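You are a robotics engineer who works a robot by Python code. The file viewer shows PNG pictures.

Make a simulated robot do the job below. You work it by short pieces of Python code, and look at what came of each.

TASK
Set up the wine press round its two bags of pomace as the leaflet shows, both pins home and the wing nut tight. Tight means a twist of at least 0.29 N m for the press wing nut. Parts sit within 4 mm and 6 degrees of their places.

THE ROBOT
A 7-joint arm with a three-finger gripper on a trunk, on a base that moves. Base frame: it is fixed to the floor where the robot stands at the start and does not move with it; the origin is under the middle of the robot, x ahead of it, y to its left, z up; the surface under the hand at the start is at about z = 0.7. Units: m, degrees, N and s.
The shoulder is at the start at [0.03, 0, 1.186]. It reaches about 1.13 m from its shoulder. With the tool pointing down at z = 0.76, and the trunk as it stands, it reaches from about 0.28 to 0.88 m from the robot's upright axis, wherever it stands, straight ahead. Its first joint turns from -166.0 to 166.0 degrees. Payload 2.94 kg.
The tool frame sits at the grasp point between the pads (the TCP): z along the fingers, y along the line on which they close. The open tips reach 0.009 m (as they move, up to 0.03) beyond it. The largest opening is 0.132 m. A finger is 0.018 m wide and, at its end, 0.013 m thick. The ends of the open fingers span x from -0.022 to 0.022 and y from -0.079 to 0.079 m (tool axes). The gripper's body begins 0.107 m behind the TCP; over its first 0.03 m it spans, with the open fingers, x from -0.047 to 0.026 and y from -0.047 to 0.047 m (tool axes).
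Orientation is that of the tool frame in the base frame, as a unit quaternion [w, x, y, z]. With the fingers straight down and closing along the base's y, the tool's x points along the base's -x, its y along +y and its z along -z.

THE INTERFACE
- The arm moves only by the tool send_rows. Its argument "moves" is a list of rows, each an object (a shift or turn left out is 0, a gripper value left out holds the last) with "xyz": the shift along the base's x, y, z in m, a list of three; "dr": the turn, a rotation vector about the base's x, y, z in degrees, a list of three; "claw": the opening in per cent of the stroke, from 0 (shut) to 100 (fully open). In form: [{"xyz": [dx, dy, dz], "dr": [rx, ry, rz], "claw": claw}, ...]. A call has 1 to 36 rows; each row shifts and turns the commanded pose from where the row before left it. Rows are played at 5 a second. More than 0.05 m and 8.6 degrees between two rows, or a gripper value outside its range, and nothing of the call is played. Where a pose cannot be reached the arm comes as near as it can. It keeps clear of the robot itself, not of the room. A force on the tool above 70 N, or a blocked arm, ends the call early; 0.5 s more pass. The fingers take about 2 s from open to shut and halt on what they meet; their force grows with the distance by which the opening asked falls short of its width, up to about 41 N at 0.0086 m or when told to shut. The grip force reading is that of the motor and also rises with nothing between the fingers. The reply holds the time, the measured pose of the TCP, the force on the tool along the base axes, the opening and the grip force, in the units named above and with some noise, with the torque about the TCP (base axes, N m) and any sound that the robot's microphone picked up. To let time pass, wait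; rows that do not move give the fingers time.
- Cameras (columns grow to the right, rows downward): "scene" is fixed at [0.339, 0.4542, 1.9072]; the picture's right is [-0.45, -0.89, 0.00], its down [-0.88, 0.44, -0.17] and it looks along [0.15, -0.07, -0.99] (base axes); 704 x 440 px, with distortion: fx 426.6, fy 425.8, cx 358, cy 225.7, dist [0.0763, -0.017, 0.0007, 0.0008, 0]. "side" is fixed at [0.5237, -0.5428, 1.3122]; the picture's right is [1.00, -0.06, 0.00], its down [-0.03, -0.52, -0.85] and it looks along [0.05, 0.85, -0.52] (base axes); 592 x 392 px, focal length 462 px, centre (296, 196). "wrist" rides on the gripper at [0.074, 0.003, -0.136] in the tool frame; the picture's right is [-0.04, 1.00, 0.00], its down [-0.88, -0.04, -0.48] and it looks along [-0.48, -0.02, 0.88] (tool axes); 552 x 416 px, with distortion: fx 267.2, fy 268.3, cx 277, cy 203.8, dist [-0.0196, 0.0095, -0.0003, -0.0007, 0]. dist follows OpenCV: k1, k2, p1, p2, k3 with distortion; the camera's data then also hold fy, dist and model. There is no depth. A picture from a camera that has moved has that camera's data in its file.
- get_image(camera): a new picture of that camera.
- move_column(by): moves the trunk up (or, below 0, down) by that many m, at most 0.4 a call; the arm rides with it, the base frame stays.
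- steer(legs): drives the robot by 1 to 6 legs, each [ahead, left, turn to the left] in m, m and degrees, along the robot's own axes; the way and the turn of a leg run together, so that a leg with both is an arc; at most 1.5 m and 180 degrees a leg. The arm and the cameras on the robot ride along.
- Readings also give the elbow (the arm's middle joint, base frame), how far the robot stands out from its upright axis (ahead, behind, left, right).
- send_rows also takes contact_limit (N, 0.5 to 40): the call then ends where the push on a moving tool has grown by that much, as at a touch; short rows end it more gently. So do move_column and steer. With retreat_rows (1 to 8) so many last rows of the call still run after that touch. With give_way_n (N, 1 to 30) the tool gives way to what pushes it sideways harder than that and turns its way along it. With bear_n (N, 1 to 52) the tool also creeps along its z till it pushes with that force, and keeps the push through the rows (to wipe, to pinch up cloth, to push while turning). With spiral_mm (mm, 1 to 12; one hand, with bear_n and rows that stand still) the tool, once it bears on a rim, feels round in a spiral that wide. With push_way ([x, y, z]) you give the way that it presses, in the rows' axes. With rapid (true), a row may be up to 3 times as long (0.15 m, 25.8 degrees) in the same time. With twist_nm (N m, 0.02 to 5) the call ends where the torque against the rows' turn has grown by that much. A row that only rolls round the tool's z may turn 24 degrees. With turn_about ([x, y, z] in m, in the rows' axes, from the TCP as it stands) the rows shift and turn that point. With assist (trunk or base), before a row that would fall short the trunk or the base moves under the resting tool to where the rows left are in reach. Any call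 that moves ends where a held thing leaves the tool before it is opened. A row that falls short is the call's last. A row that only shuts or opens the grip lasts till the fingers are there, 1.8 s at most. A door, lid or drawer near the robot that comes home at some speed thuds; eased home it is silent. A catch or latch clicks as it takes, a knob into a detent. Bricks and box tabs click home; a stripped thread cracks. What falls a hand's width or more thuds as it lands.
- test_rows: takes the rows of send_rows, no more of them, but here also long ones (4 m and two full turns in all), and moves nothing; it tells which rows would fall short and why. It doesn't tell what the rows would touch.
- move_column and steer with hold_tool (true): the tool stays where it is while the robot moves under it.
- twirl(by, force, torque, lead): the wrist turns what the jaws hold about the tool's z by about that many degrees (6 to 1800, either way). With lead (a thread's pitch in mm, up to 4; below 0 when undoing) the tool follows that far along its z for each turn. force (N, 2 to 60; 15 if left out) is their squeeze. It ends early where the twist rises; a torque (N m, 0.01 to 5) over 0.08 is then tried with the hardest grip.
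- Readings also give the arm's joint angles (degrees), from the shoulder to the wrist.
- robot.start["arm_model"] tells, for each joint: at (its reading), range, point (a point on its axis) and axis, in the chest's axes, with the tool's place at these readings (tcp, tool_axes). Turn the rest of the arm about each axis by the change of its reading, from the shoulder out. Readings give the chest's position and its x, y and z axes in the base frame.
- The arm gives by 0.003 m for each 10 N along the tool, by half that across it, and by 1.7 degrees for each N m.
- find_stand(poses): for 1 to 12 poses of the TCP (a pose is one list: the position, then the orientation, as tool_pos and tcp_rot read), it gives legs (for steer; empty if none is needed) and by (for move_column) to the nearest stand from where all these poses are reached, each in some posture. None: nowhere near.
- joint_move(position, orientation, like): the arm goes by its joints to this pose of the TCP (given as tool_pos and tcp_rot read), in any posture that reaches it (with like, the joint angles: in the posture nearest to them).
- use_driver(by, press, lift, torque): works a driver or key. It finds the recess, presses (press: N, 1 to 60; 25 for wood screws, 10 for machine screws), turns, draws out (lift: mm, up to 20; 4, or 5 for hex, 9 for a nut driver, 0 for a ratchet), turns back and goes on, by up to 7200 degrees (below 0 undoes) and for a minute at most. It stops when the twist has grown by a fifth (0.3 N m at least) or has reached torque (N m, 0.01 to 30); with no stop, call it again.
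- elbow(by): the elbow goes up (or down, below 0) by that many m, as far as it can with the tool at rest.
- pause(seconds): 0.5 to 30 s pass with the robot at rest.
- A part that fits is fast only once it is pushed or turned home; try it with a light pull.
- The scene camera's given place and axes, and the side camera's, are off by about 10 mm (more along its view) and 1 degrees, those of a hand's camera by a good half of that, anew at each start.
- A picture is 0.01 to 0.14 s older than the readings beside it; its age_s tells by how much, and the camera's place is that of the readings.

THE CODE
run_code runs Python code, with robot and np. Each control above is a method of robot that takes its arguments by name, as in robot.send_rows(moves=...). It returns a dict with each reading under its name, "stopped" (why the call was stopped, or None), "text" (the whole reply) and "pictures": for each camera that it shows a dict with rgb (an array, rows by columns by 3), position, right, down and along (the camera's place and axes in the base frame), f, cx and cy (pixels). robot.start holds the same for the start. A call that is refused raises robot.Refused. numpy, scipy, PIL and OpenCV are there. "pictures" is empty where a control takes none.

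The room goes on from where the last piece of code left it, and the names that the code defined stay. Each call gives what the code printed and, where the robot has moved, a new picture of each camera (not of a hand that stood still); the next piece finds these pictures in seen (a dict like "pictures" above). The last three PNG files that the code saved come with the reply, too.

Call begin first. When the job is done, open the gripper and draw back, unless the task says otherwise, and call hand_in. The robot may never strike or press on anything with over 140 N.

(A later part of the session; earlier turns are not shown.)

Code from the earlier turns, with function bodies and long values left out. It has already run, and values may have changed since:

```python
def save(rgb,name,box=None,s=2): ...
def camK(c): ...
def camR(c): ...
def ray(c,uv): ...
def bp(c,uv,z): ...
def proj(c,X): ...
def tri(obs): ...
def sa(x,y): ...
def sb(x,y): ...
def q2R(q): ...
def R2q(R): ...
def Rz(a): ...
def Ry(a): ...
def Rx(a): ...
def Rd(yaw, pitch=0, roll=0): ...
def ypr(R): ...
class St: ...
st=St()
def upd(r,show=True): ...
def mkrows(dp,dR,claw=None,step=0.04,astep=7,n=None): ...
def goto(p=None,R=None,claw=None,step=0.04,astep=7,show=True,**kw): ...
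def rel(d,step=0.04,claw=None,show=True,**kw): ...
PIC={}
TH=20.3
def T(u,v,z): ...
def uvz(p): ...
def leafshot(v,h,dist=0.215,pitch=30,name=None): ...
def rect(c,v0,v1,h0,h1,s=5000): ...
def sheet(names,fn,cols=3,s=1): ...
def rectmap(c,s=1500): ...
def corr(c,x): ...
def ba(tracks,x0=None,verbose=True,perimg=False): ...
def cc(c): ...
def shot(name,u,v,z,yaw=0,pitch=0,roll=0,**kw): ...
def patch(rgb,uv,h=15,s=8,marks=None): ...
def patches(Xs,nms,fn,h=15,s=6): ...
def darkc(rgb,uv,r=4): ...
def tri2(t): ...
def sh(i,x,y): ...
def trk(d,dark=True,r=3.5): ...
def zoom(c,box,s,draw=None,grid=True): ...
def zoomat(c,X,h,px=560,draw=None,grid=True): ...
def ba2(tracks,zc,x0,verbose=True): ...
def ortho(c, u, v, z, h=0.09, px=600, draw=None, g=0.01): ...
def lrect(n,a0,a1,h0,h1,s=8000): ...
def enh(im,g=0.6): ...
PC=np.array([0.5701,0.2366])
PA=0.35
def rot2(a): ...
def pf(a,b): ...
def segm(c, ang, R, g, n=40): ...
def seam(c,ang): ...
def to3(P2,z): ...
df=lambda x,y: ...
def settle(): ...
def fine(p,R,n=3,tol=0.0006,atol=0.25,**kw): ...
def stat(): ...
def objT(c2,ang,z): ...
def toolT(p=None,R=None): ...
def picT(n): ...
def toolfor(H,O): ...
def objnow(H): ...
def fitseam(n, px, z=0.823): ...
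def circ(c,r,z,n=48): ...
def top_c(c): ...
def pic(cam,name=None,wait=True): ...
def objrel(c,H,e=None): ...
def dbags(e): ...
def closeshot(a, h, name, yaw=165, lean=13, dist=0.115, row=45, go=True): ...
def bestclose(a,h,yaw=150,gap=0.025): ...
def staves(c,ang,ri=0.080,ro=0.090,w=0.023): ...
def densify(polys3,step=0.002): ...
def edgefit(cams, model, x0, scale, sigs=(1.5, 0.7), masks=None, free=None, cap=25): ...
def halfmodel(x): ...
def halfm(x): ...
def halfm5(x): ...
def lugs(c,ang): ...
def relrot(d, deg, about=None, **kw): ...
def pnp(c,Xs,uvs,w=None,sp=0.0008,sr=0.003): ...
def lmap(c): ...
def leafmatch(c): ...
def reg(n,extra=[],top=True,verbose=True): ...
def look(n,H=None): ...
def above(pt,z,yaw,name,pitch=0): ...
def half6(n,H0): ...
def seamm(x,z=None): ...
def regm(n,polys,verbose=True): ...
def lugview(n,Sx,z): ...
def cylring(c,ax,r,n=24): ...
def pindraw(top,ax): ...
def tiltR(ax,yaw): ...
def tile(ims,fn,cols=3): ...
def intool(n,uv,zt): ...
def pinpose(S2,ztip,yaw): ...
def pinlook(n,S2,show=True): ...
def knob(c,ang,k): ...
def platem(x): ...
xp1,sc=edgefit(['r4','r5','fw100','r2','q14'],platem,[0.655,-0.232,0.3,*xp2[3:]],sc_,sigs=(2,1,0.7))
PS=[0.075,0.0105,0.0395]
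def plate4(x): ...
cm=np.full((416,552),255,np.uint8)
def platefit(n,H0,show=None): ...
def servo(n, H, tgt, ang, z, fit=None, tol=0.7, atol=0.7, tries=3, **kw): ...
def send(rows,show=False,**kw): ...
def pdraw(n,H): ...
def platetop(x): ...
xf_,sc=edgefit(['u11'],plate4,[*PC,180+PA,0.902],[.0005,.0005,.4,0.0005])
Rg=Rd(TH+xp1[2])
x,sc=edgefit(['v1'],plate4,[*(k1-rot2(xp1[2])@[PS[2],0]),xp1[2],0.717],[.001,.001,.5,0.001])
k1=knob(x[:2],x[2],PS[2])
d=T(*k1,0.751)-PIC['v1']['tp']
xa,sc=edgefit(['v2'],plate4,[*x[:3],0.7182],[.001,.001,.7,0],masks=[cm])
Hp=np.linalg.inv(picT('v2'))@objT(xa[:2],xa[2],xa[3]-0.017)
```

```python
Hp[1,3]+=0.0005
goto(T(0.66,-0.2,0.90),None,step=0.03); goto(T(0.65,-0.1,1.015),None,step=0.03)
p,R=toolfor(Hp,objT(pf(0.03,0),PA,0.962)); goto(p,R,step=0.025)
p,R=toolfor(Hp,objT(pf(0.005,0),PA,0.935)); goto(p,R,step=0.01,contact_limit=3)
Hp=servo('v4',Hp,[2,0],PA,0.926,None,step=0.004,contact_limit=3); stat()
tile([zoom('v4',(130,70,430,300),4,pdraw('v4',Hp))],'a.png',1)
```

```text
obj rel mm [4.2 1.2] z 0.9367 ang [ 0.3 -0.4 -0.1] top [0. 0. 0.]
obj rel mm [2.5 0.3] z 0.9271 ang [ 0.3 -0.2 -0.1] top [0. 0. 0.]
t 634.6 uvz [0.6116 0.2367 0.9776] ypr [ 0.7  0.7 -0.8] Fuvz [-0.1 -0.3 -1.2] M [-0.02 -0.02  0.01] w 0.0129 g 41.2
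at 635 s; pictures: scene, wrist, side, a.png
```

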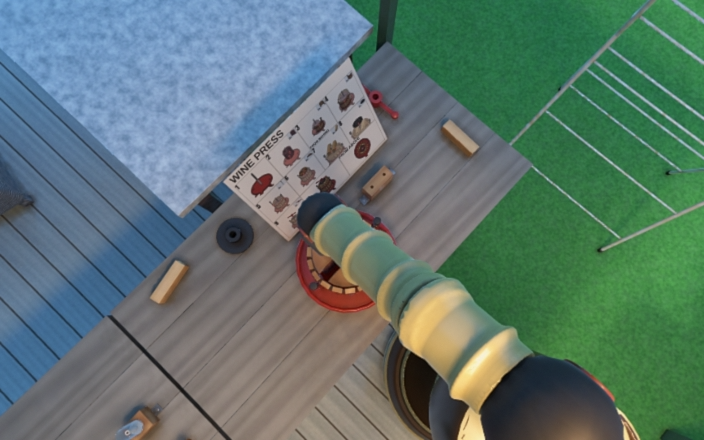

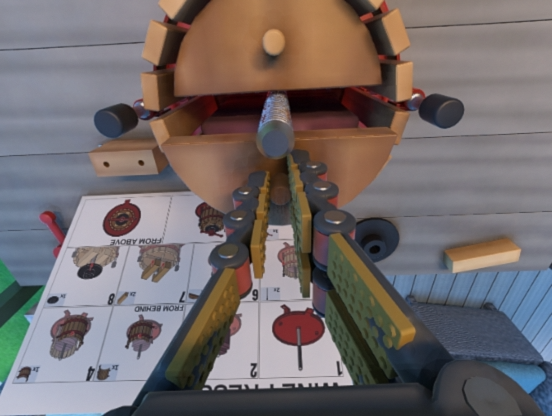

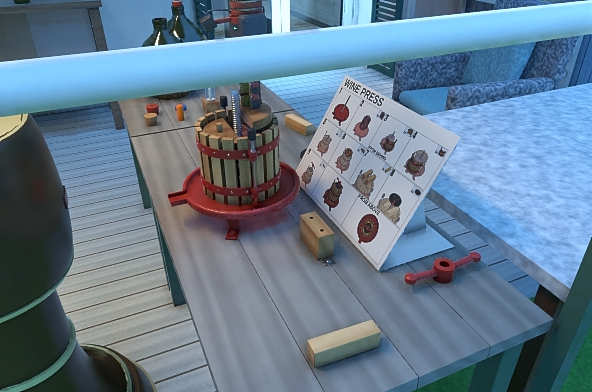

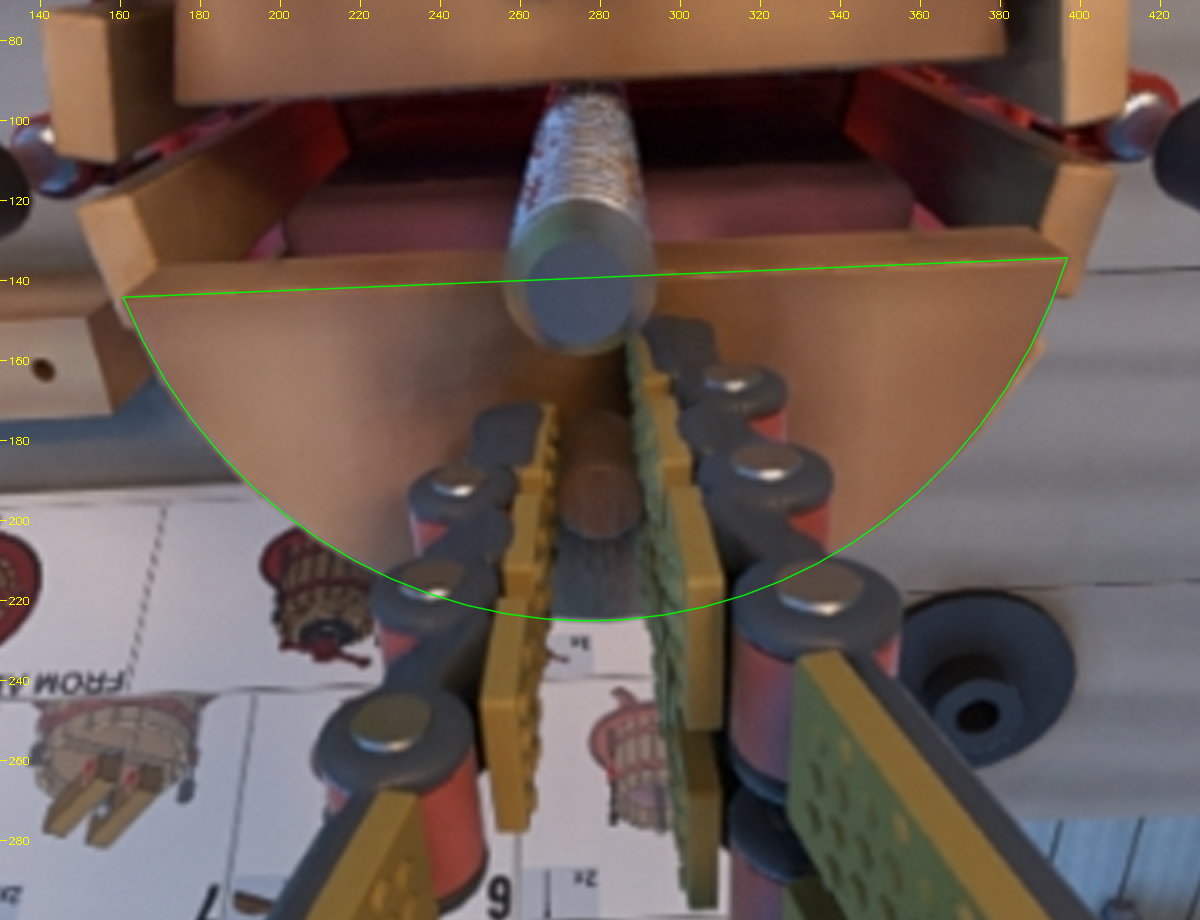

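```python
import inspect
stat()
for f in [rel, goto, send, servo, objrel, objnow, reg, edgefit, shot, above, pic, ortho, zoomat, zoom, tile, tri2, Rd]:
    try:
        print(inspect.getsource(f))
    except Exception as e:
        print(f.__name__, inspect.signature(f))
```

```text
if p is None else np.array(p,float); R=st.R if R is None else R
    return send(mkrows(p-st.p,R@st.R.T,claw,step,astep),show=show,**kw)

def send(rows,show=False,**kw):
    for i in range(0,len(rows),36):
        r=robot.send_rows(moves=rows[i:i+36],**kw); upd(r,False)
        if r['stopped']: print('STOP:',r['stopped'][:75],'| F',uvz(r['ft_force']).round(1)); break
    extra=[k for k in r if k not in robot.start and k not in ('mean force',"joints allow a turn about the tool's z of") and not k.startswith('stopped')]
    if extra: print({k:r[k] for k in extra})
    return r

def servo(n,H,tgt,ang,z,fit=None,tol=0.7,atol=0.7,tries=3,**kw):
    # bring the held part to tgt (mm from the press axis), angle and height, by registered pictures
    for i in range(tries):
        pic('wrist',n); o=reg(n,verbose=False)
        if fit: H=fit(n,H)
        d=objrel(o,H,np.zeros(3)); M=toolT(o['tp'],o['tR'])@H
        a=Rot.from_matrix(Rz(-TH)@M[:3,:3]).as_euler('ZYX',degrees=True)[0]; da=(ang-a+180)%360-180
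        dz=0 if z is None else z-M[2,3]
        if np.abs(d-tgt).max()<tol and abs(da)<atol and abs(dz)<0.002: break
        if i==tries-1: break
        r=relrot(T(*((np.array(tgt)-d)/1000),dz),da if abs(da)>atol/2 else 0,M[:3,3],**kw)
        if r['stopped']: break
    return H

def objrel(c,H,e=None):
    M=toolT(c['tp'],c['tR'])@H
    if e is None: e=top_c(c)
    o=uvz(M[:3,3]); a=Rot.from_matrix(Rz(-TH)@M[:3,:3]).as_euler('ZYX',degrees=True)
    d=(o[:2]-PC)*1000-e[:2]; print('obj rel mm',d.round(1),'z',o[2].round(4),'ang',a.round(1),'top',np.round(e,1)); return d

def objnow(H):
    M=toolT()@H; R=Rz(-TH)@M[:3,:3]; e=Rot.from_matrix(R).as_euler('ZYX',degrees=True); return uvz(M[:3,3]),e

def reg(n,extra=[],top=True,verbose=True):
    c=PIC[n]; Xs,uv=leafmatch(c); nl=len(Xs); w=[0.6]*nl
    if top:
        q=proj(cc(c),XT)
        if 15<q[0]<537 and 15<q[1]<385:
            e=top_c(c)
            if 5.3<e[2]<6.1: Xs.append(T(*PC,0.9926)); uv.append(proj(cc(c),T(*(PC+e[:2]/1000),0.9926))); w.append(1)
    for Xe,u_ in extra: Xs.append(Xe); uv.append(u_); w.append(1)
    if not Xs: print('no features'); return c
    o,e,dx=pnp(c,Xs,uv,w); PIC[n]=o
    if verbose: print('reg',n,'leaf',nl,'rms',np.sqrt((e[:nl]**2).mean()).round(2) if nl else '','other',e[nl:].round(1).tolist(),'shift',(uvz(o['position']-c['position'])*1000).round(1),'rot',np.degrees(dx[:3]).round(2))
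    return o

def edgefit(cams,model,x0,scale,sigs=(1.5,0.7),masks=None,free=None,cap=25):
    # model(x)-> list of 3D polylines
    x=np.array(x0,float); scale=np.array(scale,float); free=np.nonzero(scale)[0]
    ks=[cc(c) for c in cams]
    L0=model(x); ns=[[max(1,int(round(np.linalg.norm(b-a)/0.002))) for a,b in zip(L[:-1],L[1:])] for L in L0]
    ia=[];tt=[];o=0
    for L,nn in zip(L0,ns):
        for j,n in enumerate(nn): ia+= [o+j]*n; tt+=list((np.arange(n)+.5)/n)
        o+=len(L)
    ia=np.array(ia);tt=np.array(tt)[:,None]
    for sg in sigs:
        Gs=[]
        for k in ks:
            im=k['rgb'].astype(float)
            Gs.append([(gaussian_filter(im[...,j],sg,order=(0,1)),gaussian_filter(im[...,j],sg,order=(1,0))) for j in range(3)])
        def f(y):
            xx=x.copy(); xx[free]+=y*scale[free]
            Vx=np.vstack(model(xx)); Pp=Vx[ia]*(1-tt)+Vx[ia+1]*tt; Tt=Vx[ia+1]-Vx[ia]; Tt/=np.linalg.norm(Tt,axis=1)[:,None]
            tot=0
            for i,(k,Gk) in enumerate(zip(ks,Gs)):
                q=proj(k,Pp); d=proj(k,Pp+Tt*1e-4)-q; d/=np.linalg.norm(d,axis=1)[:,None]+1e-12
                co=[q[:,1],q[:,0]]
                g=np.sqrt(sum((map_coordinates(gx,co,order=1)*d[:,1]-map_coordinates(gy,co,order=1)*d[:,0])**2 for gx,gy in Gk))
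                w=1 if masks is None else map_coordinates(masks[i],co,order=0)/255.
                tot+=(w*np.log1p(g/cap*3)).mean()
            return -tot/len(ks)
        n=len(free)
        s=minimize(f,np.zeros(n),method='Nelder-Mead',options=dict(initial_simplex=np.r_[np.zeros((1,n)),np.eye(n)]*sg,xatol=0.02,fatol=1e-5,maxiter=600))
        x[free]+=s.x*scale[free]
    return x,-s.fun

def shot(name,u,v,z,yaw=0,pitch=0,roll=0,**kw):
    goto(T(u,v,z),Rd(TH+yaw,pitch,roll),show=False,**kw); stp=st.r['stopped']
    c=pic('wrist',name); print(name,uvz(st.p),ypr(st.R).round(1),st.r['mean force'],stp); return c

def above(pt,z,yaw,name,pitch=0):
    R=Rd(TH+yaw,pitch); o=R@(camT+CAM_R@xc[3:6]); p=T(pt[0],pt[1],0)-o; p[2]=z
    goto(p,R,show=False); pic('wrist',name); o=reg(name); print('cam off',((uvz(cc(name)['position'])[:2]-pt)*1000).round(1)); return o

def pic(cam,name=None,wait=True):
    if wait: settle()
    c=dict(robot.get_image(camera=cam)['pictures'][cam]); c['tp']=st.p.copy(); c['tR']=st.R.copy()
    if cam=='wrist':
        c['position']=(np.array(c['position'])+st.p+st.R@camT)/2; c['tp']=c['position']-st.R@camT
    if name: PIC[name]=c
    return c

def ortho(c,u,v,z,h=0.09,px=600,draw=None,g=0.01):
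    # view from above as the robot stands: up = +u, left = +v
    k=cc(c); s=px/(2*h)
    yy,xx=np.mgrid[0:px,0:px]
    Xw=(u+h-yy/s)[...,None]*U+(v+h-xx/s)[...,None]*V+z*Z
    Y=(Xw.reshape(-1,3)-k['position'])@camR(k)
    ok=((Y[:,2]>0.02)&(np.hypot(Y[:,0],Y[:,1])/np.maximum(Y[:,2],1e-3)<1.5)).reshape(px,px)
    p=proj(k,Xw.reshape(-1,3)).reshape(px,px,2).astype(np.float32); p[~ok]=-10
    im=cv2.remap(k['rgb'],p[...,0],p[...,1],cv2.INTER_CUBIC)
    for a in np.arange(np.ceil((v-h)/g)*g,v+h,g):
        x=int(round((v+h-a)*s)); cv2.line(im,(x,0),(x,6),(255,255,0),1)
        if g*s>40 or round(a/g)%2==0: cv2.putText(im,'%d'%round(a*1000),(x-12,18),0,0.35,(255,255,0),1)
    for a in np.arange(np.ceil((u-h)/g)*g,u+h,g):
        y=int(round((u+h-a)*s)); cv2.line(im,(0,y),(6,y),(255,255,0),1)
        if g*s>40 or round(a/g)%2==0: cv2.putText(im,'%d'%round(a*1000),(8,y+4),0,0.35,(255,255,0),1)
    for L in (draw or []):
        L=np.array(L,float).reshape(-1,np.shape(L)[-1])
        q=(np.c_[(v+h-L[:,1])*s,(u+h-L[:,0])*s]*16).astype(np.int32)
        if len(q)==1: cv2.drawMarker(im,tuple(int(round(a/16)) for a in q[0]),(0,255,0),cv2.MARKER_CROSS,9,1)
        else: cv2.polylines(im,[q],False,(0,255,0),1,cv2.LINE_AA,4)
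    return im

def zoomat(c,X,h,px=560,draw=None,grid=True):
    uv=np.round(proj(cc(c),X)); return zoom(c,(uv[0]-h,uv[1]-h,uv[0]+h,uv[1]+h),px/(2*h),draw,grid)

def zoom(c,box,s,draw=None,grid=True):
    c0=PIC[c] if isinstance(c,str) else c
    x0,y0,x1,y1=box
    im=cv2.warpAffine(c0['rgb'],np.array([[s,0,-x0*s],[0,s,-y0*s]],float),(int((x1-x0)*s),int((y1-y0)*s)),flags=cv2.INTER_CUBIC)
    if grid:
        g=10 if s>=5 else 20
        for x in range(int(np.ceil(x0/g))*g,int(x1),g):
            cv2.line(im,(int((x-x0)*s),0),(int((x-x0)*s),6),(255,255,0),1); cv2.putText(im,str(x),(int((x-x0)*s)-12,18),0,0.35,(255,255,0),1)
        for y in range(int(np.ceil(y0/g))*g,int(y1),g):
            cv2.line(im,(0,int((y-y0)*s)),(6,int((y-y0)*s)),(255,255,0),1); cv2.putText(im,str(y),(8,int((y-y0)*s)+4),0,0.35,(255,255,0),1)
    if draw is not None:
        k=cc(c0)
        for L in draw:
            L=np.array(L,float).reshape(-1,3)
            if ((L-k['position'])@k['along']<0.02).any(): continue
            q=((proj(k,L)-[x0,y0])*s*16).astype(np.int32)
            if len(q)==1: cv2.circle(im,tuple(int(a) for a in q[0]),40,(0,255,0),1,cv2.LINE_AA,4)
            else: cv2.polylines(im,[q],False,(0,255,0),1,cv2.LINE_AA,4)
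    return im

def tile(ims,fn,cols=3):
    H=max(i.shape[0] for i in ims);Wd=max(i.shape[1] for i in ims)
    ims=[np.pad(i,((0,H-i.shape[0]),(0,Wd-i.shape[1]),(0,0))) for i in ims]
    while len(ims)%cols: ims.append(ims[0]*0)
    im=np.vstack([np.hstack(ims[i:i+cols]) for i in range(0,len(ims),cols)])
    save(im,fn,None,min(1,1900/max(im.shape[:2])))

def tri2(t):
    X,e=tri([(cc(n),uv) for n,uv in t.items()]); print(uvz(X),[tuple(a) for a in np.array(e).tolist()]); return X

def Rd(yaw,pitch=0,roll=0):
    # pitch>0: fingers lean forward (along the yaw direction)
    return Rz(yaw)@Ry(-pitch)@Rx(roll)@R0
at 635 s; pictures: none, as the robot has not moved
```

```python
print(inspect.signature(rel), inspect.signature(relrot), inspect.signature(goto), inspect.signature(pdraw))
print(objnow(Hp), st.r['mean force'] if 'mean force' in st.r else None)
r=rel([-0.0014,0,-0.002],step=0.002,contact_limit=3)
pic('wrist','w1'); o=reg('w1'); objrel(o,Hp,np.zeros(3))
r=rel([0,0,-0.016],step=0.002,contact_limit=3)
pic('wrist','w2'); o=reg('w2'); objrel(o,Hp,np.zeros(3)); print(st.r['ft_force'])
```

```text
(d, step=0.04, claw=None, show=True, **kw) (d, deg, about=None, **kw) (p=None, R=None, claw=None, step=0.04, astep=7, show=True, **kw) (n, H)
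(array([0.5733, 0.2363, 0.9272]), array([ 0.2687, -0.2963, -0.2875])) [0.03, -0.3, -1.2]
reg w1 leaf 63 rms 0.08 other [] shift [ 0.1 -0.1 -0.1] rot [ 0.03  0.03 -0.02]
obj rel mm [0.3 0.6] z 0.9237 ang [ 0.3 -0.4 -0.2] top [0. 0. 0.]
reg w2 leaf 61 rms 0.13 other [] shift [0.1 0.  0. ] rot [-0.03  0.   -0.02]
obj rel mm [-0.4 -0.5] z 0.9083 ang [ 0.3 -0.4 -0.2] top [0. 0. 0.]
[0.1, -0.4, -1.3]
at 638 s; pictures: scene, wrist, side
```

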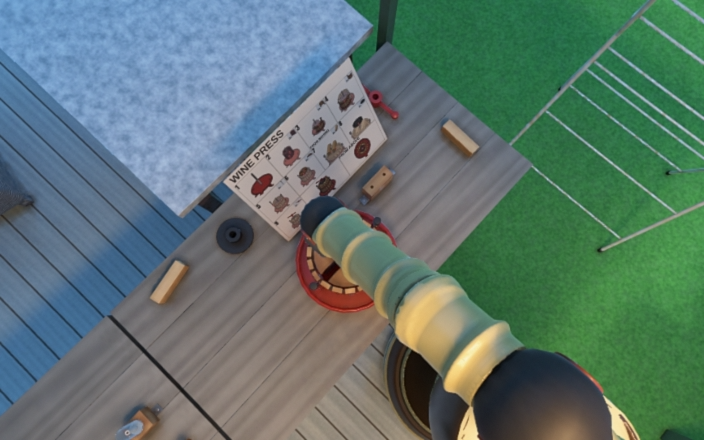

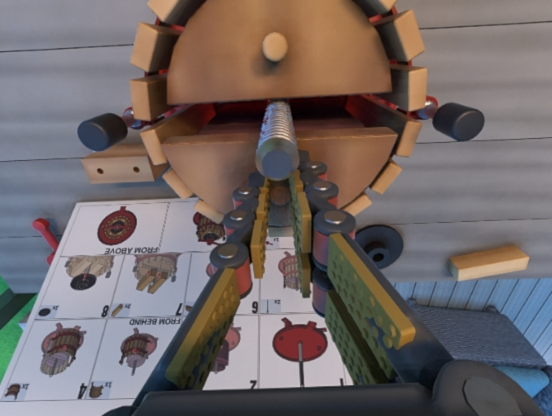

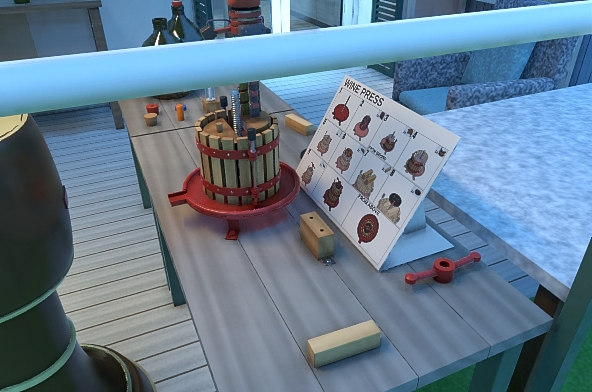

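```python
r=rel([0.001,0.0005,-0.012],step=0.002,contact_limit=3)
pic('wrist','w3'); o=reg('w3'); d=objrel(o,Hp,np.zeros(3)); print(st.r['ft_force'])
r=rel([(0.5-d[0])/1000,-d[1]/1000,-0.014],step=0.001,contact_limit=2.5)
pic('wrist','w4'); o=reg('w4'); d=objrel(o,Hp,np.zeros(3)); print(st.r['ft_force'], st.r.get('mean force'))
```

```text
reg w3 leaf 60 rms 0.25 other [] shift [ 0.2 -0.5 -0.4] rot [-0.02  0.08  0.03]
obj rel mm [ 0.7 -0.1] z 0.8966 ang [ 0.2 -0.3 -0.2] top [0. 0. 0.]
[-0.2, -0.1, -0.3]
STOP: stopped in row 15: the force on the tool changed by as much as was asked; t | F [ 0.3  0.2 -0.6]
reg w4 leaf 58 rms 0.14 other [] shift [ 0.1 -0.2  0.1] rot [-0.04 -0.08 -0.02]
obj rel mm [1.2 0.8] z 0.8855 ang [ 0.2 -0.4 -0.2] top [0. 0. 0.]
[-0.2, -0.4, -1.5] [0.25, 0.18, -1.0]
at 645 s; pictures: scene, wrist, side
```

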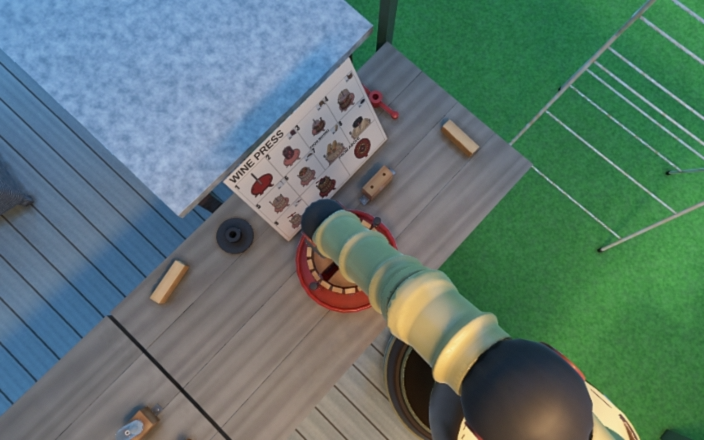

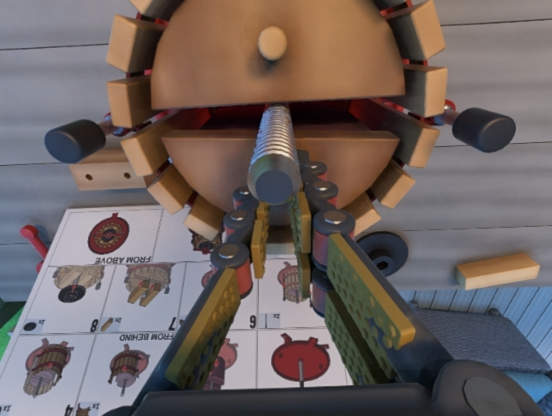

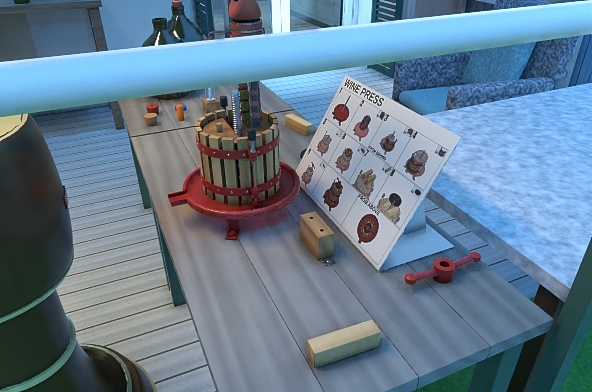

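```python
for i in range(3):
    r=robot.send_rows(moves=[{'xyz':list(T(-0.0002 if i==0 else 0,-0.0004 if i==0 else 0,-0.0007))},{},{},{}]); upd(r,False)
    print(objnow(Hp)[0], r['mean force'])
    if r['mean force'][2]>0.2: break
```

```text
[0.5707 0.238  0.8856] [-0.16, -0.14, 0.16]
[0.5708 0.2379 0.8854] [-1.11, 0.08, 2.55]
at 647 s; pictures: scene, wrist, side
```

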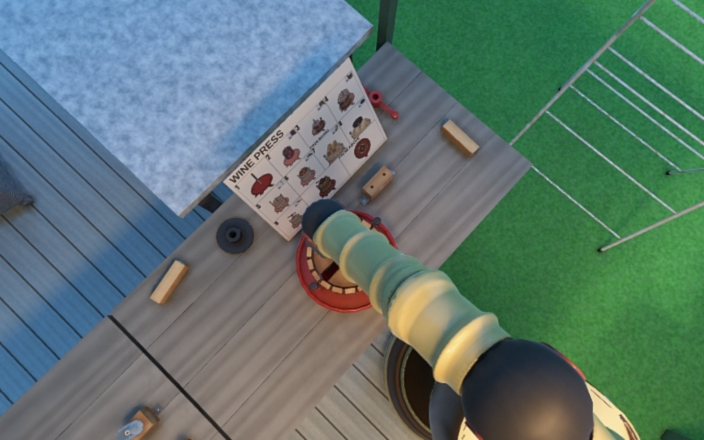

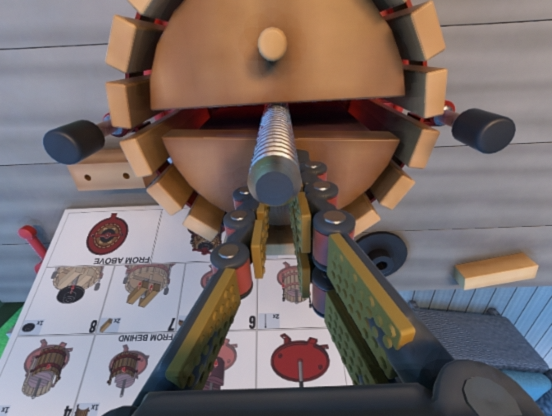

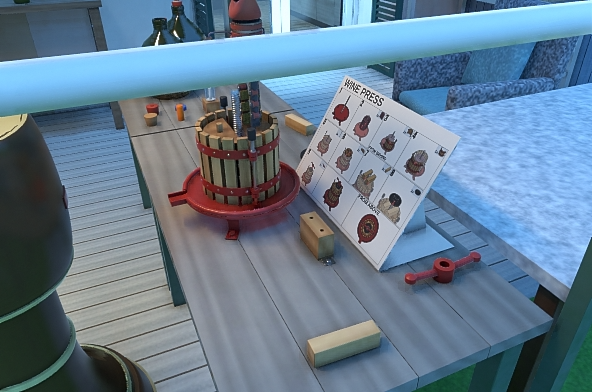

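```python
send([{'xyz':[0,0,0.0006]},{'claw':12},{},{'claw':18},{},{}]); stat()
r=rel([0,0,0.03],step=0.004,contact_limit=4)
r=rel([0,0,0.07],step=0.02)
pic('wrist','w5'); o=reg('w5')
send([{'claw':100}])
o=above(PC,1.04,0,'w6')
```

```text
t 648.5 uvz [0.6091 0.2373 0.9352] ypr [ 0.8  0.8 -0.5] Fuvz [ 0.  -0.2  0. ] M [ 0.02  0.   -0.01] w 0.0238 g 0.1  
reg w5 leaf 75 rms 0.16 other [] shift [-0.6  0.4  0.6] rot [0.03 0.05 0.05]
reg w6 leaf 86 rms 0.07 other [] shift [-0.6  0.6  0.7] rot [ 0.06  0.01 -0.01]
cam off [ 0.1 -1.6]
at 656 s; pictures: scene, wrist, side
```

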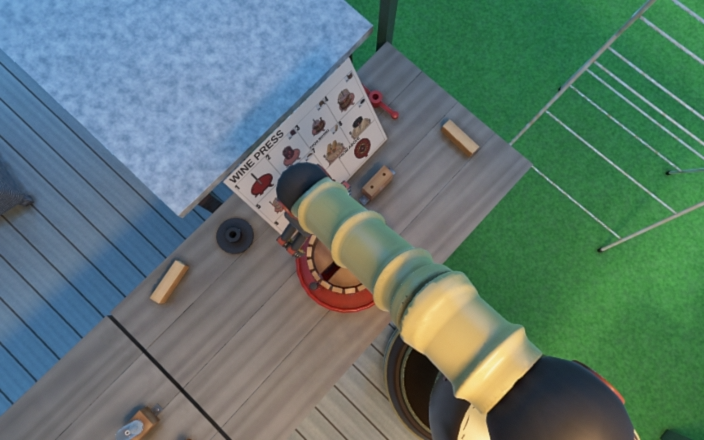

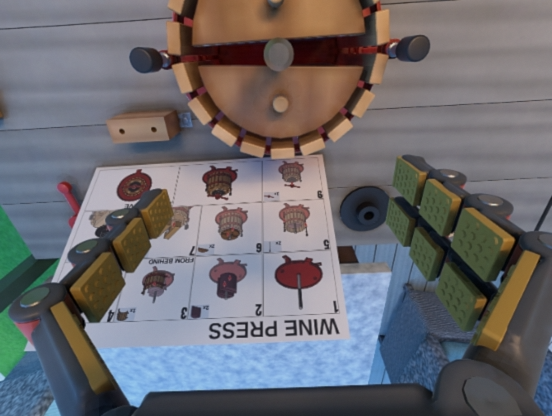

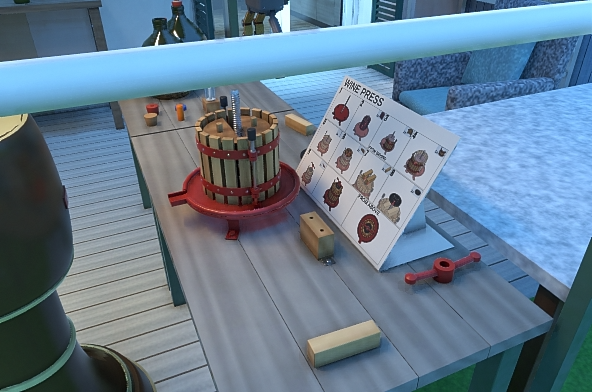

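```python
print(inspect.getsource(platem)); print(PS)
o=shot('w7',0.585,0.2366,1.04,0,0); o=reg('w7')
for a in (0,180):
    x,s=edgefit(['w6','w7','w5'],plate4,[*PC,PA+a,0.903],[0.001,0.001,0.7,0.001])
    print(a,((x[:2]-PC)*1000).round(1),x[2:].round(4),s)
    globals()['xb%d'%a]=x
ims=[ortho(n,*PC,0.903,0.12,700,draw=[[uvz(p) for p in L] for L in plate4(xb0)[:1]+plate4(xb180)[:1]]) for n in ('w6','w7')]
tile(ims,'a.png',2)
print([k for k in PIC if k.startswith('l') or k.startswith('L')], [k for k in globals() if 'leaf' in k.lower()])
```

```text
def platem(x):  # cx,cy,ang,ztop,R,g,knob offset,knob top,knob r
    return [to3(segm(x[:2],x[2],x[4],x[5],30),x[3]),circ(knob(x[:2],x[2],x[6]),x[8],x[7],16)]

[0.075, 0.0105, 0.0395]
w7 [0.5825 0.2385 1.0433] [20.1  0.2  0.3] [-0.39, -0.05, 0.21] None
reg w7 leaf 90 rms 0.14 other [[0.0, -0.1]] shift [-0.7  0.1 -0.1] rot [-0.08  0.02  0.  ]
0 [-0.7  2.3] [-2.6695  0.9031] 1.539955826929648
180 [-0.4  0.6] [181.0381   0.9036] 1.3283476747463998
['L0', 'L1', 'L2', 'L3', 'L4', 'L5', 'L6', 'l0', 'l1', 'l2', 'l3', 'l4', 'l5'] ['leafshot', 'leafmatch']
at 657 s; pictures: scene, wrist, side, a.png
```

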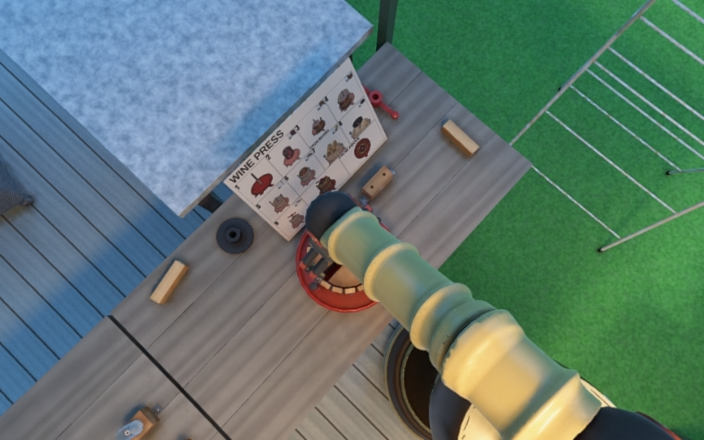

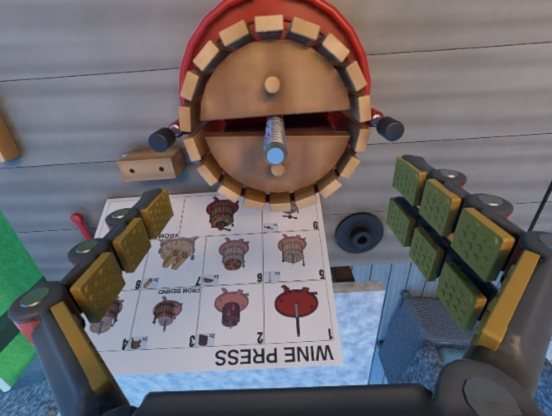

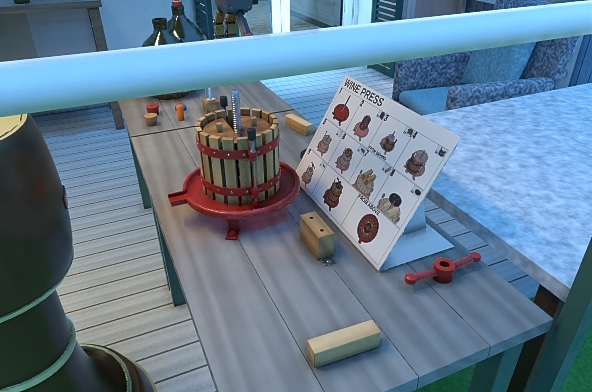

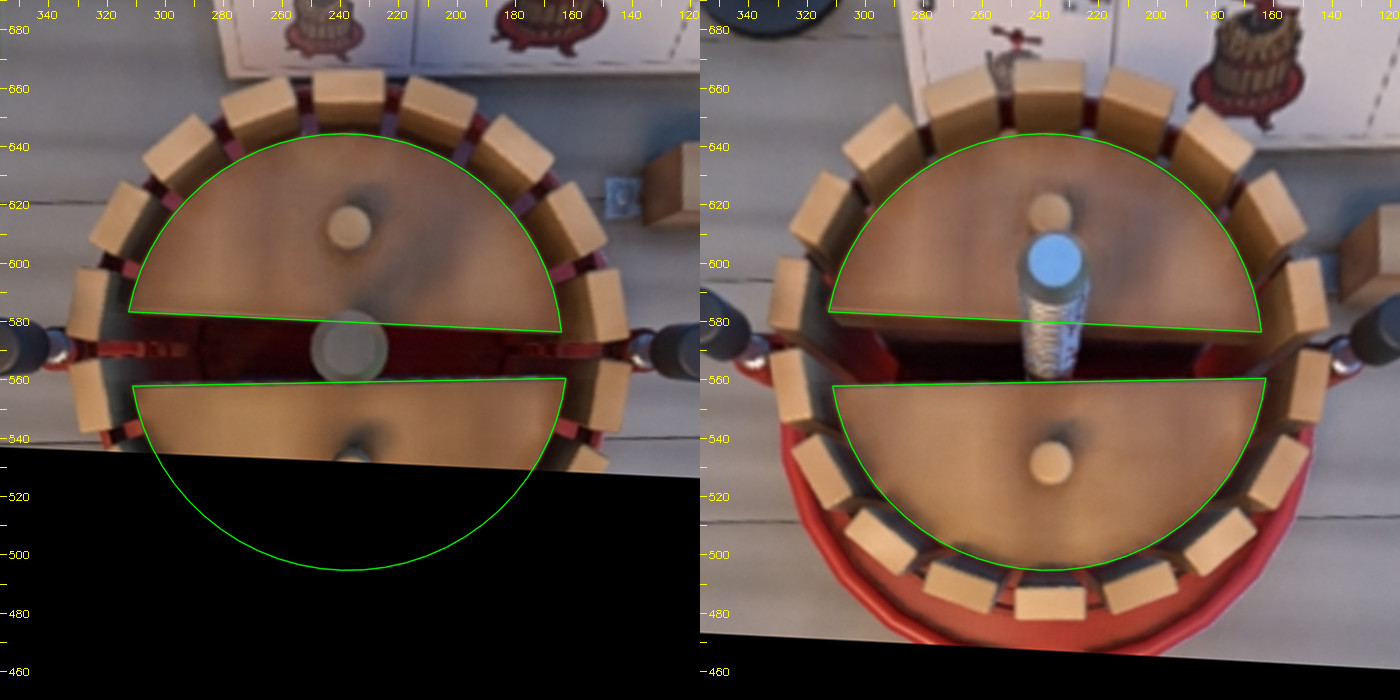

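```python
kn=knob(xb0[:2],xb0[2],0.0395); print(kn)
send([{'claw':18}])
goto(T(kn[0]+0.0003,kn[1],1.0),Rd(TH+0.3),show=False)
goto(T(kn[0]+0.0003,kn[1],0.96),Rd(TH+0.3),step=0.01,show=False,contact_limit=4)
pic('wrist','w8'); o=reg('w8'); print(uvz(o['tp']), uvz(st.p))
e=np.array([kn[0]+0.0003,kn[1],0.9355])-uvz(o['tp']); print(e)
rel(list(e),step=0.003,contact_limit=3)
pic('wrist','w9'); o=reg('w9'); print(uvz(o['tp']), uvz(st.p))
```

```text
[0.6089 0.2371]
reg w8 leaf 62 rms 0.07 other [] shift [-0.2  0.   0.1] rot [-0.02 -0.11 -0.08]
[0.6098 0.2376 0.9601] [0.6102 0.2377 0.9602]
[-0.0007 -0.0005 -0.0246]
reg w9 leaf 58 rms 0.16 other [] shift [-0.   0.1 -0. ] rot [-0.04 -0.02 -0.05]
[0.6095 0.2372 0.9363] [0.6102 0.2371 0.9367]
at 666 s; pictures: scene, wrist, side
```

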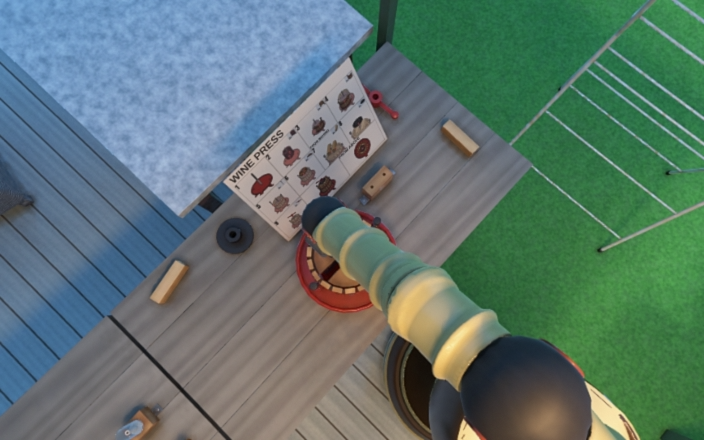

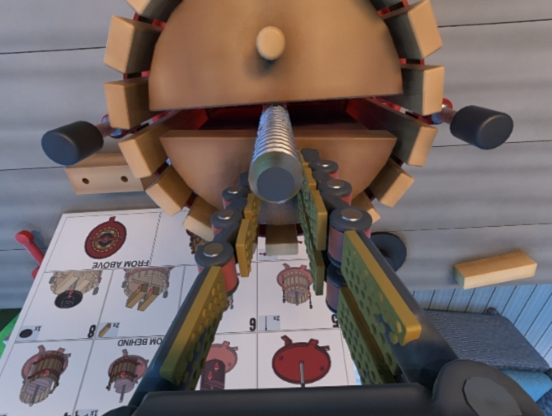

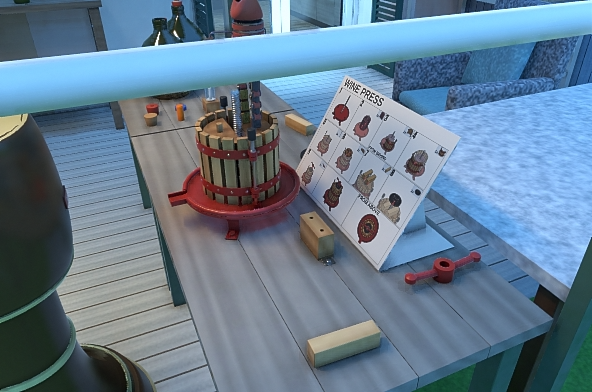

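```python
def rb(n):
    pic('wrist',n); o=reg(n,verbose=False)
    x,s=edgefit([n],lambda x:plate4(x)[:1],[*PC,PA-1,0.9031],[0.001,0.001,0.7,0],masks=[cm])
    print(n,((x[:2]-PC)*1000).round(1),x[2].round(2),'knob',((knob(x[:2],x[2],0.0395)-PC)*1000).round(1),round(s,2)); return x
x=rb('w9')
send([{'claw':8},{},{},{}]); stat()
x=rb('w10')
relrot(np.zeros(3),PA-x[2],st.p); stat()
x2=rb('w11')
tile([ortho(n,*PC,0.903,0.1,600,draw=[[uvz(p) for p in L] for L in plate4(xx)[:1]]) for n,xx in (('w10',x),('w11',x2))],'a.png',2)
```

```text
w9 [-0.5  2.4] -2.64 knob [38.9  0.6] 1.09
t 668.0 uvz [0.6075 0.2378 0.9358] ypr [0.3 0.3 0.2] Fuvz [-0.3  0.2 -0.2] M [-0.03 -0.01  0.  ] w 0.0128 g 7.1  
w10 [-0.7  3.8] -2.74 knob [38.7  1.9] 1.07
t 669.2 uvz [0.6097 0.2373 0.9359] ypr [3.2 0.2 0.1] Fuvz [-1.3 -0.4  0.3] M [0.04 0.03 0.  ] w 0.0128 g 6.4  
w11 [-0.4  4. ] -2.67 knob [39.1  2.2] 1.04
at 670 s; pictures: scene, wrist, side, a.png
```

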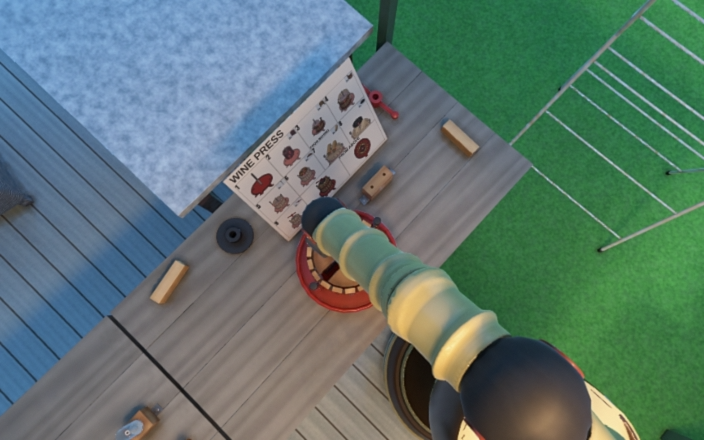

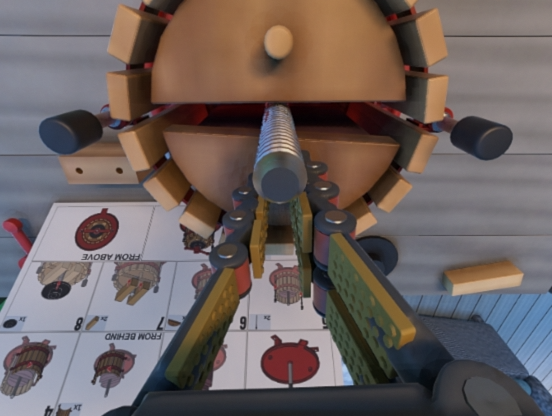

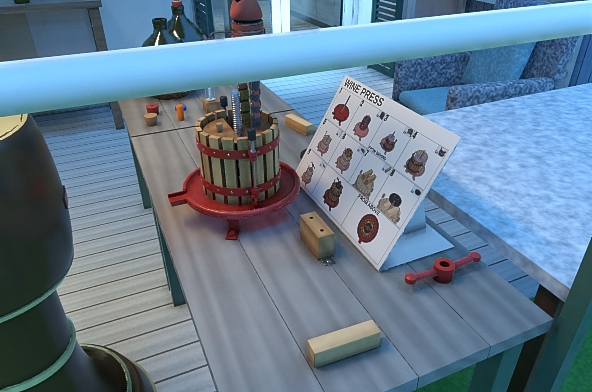

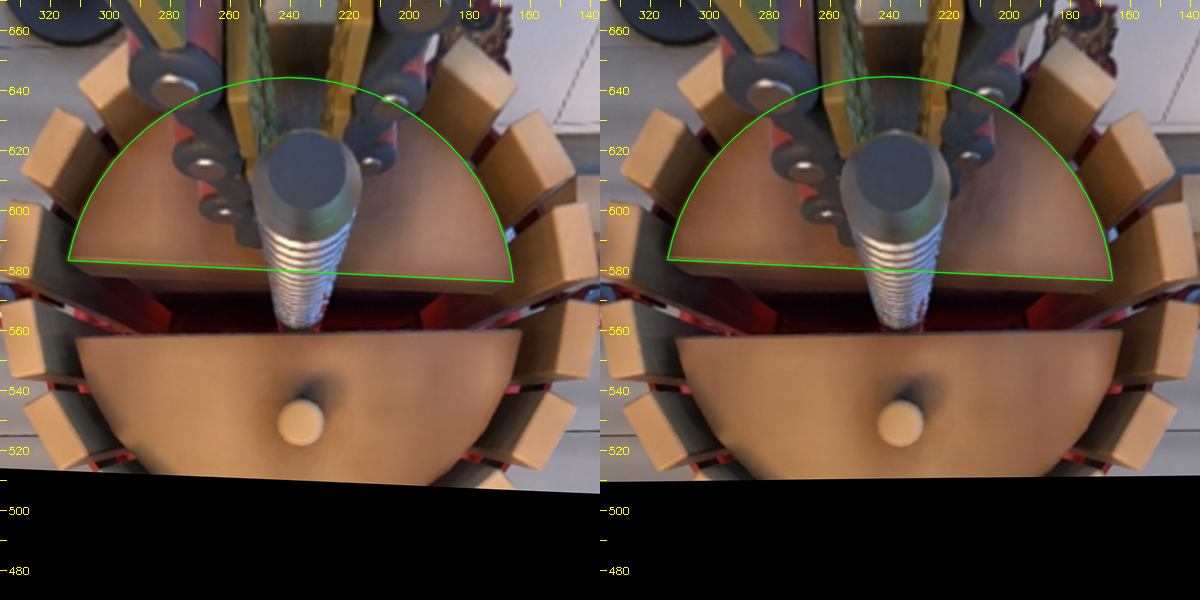

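```python
send([{'claw':0},{},{}]); 
rel([0,0,0.003],step=0.002); stat()
def rb(n,z=0.9031):
    pic('wrist',n); o=reg(n,verbose=False)
    x,s=edgefit([n],lambda x:plate4(x)[:1],[*PC,PA-1,z],[0.001,0.001,0.7,0],masks=[cm])
    print(n,((x[:2]-PC)*1000).round(1),x[2].round(2),'knob',((knob(x[:2],x[2],0.0395)-PC)*1000).round(1),round(s,2),'tcp',uvz(o['tp']).round(4)); return x
x=rb('w12',0.906)
relrot(np.zeros(3),PA-x[2],st.p); stat()
x2=rb('w13',0.906)
tile([ortho(n,*PC,0.906,0.1,600,draw=[[uvz(p) for p in L] for L in plate4(xx)[:1]]) for n,xx in (('w12',x),('w13',x2))],'a.png',2)
```

```text
t 671.7 uvz [0.609  0.2359 0.9384] ypr [3.4 0.4 0. ] Fuvz [ 0.4 -0.6 -0.9] M [ 0.03  0.01 -0.01] w 0.0125 g 35.7  
w12 [-0.3  3.9] -3.01 knob [39.1  1.8] 1.01 tcp [0.6093 0.2376 0.9388]
t 672.8 uvz [0.6099 0.2363 0.938 ] ypr [ 6.9  0.6 -0. ] Fuvz [ 0.6 -0.2  0.1] M [0.04 0.01 0.  ] w 0.0125 g 35.6  
w13 [-0.8  1.3] 0.52 knob [38.7  1.7] 1.03 tcp [0.609  0.2376 0.9385]
at 673 s; pictures: scene, wrist, side, a.png
```

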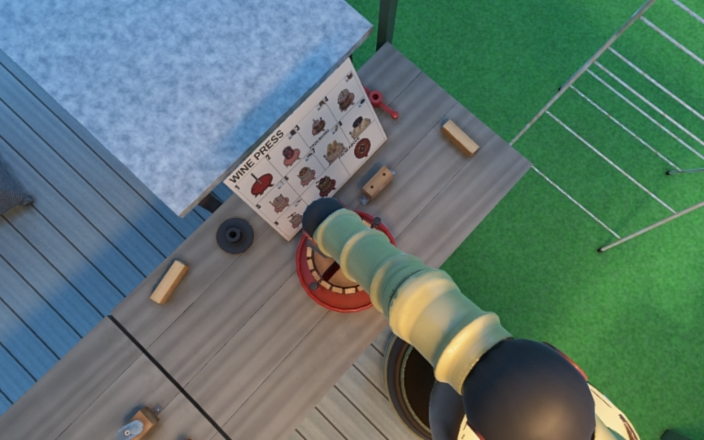

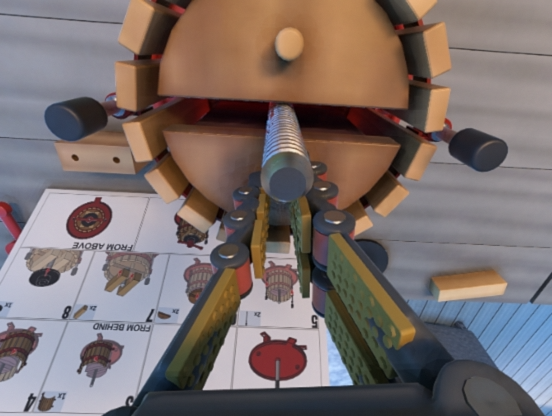

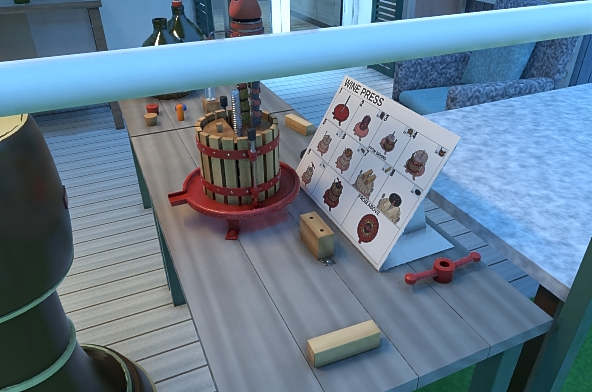

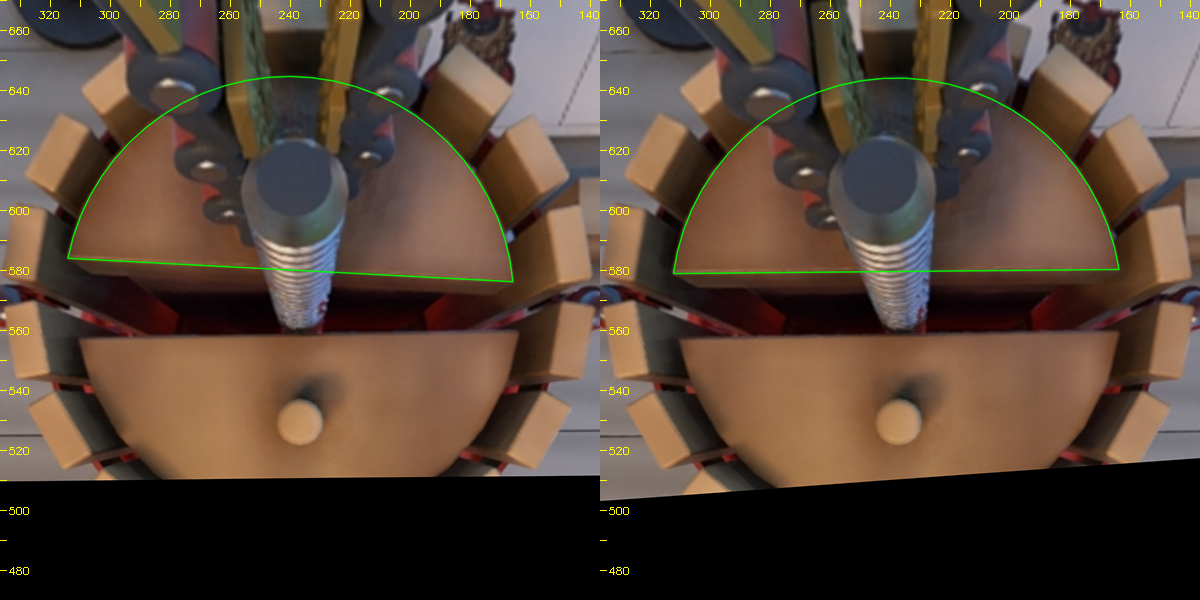

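```python
rel([0.0008,-0.0012,0],step=0.002)
for i in range(6):
    r=robot.send_rows(moves=[{'xyz':list(T(0,0,-0.0007))},{},{},{}]); upd(r,False)
    print(uvz(st.p), r['mean force'])
    if r['mean force'][2]>-0.2: break
x=rb('w14')
send([{'claw':11},{},{'claw':18},{},{}]); stat()
x=rb('w15')
r=rel([0,0,0.03],step=0.004,contact_limit=4)
r=rel([0,0,0.07],step=0.02)
send([{'claw':100}])
o=shot('w7',0.585,0.2366,1.04,0,0); o=reg('w7')
for a in (0,180):
    x,s=edgefit(['w7'],plate4,[*PC,PA+a,0.9032],[0.001,0.001,0.7,0])
    print(a,((x[:2]-PC)*1000).round(1),x[2:].round(4),s)
    globals()['xb%d'%a]=x
ims=[ortho(n,*PC,0.903,0.12,700,draw=[[uvz(p) for p in L] for L in plate4(xb0)[:1]+plate4(xb180)[:1]]) for n in ('w7',)]
tile(ims,'a.png',1)
```

```text
[0.6108 0.2359 0.9381] [-0.22, 0.11, -1.47]
[0.6114 0.2348 0.9379] [-0.15, 0.09, -0.58]
[0.6096 0.2351 0.9365] [0.06, -0.18, -1.33]
[0.6096 0.2351 0.9366] [-0.08, -0.37, -1.26]
[0.6113 0.2361 0.9373] [-0.29, 0.06, 0.36]
w14 [ 1.  -0.2] 0.63 knob [40.5  0.2] 0.97 tcp [0.6106 0.2357 0.9361]
t 680.7 uvz [0.6113 0.2358 0.9371] ypr [6.9 0.4 0.1] Fuvz [0.1 0.3 0.3] M [0.04 0.01 0.  ] w 0.0236 g 0.1  
w15 [0.7 0.1] 0.6 knob [40.2  0.5] 0.99 tcp [0.6108 0.2358 0.9359]
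w7 [0.5845 0.2359 1.0414] [20.5 -0.3  0.2] [-0.36, 0.14, 0.0] None
reg w7 leaf 90 rms 0.14 other [[0.0, -0.1]] shift [-0.5  0.1 -0.6] rot [0.   0.   0.03]
0 [0.4 0. ] [0.5916 0.9032] 1.486023994710275
180 [-0.5  0.6] [180.977    0.9032] 1.6751169287203678
at 688 s; pictures: scene, wrist, side, a.png
```

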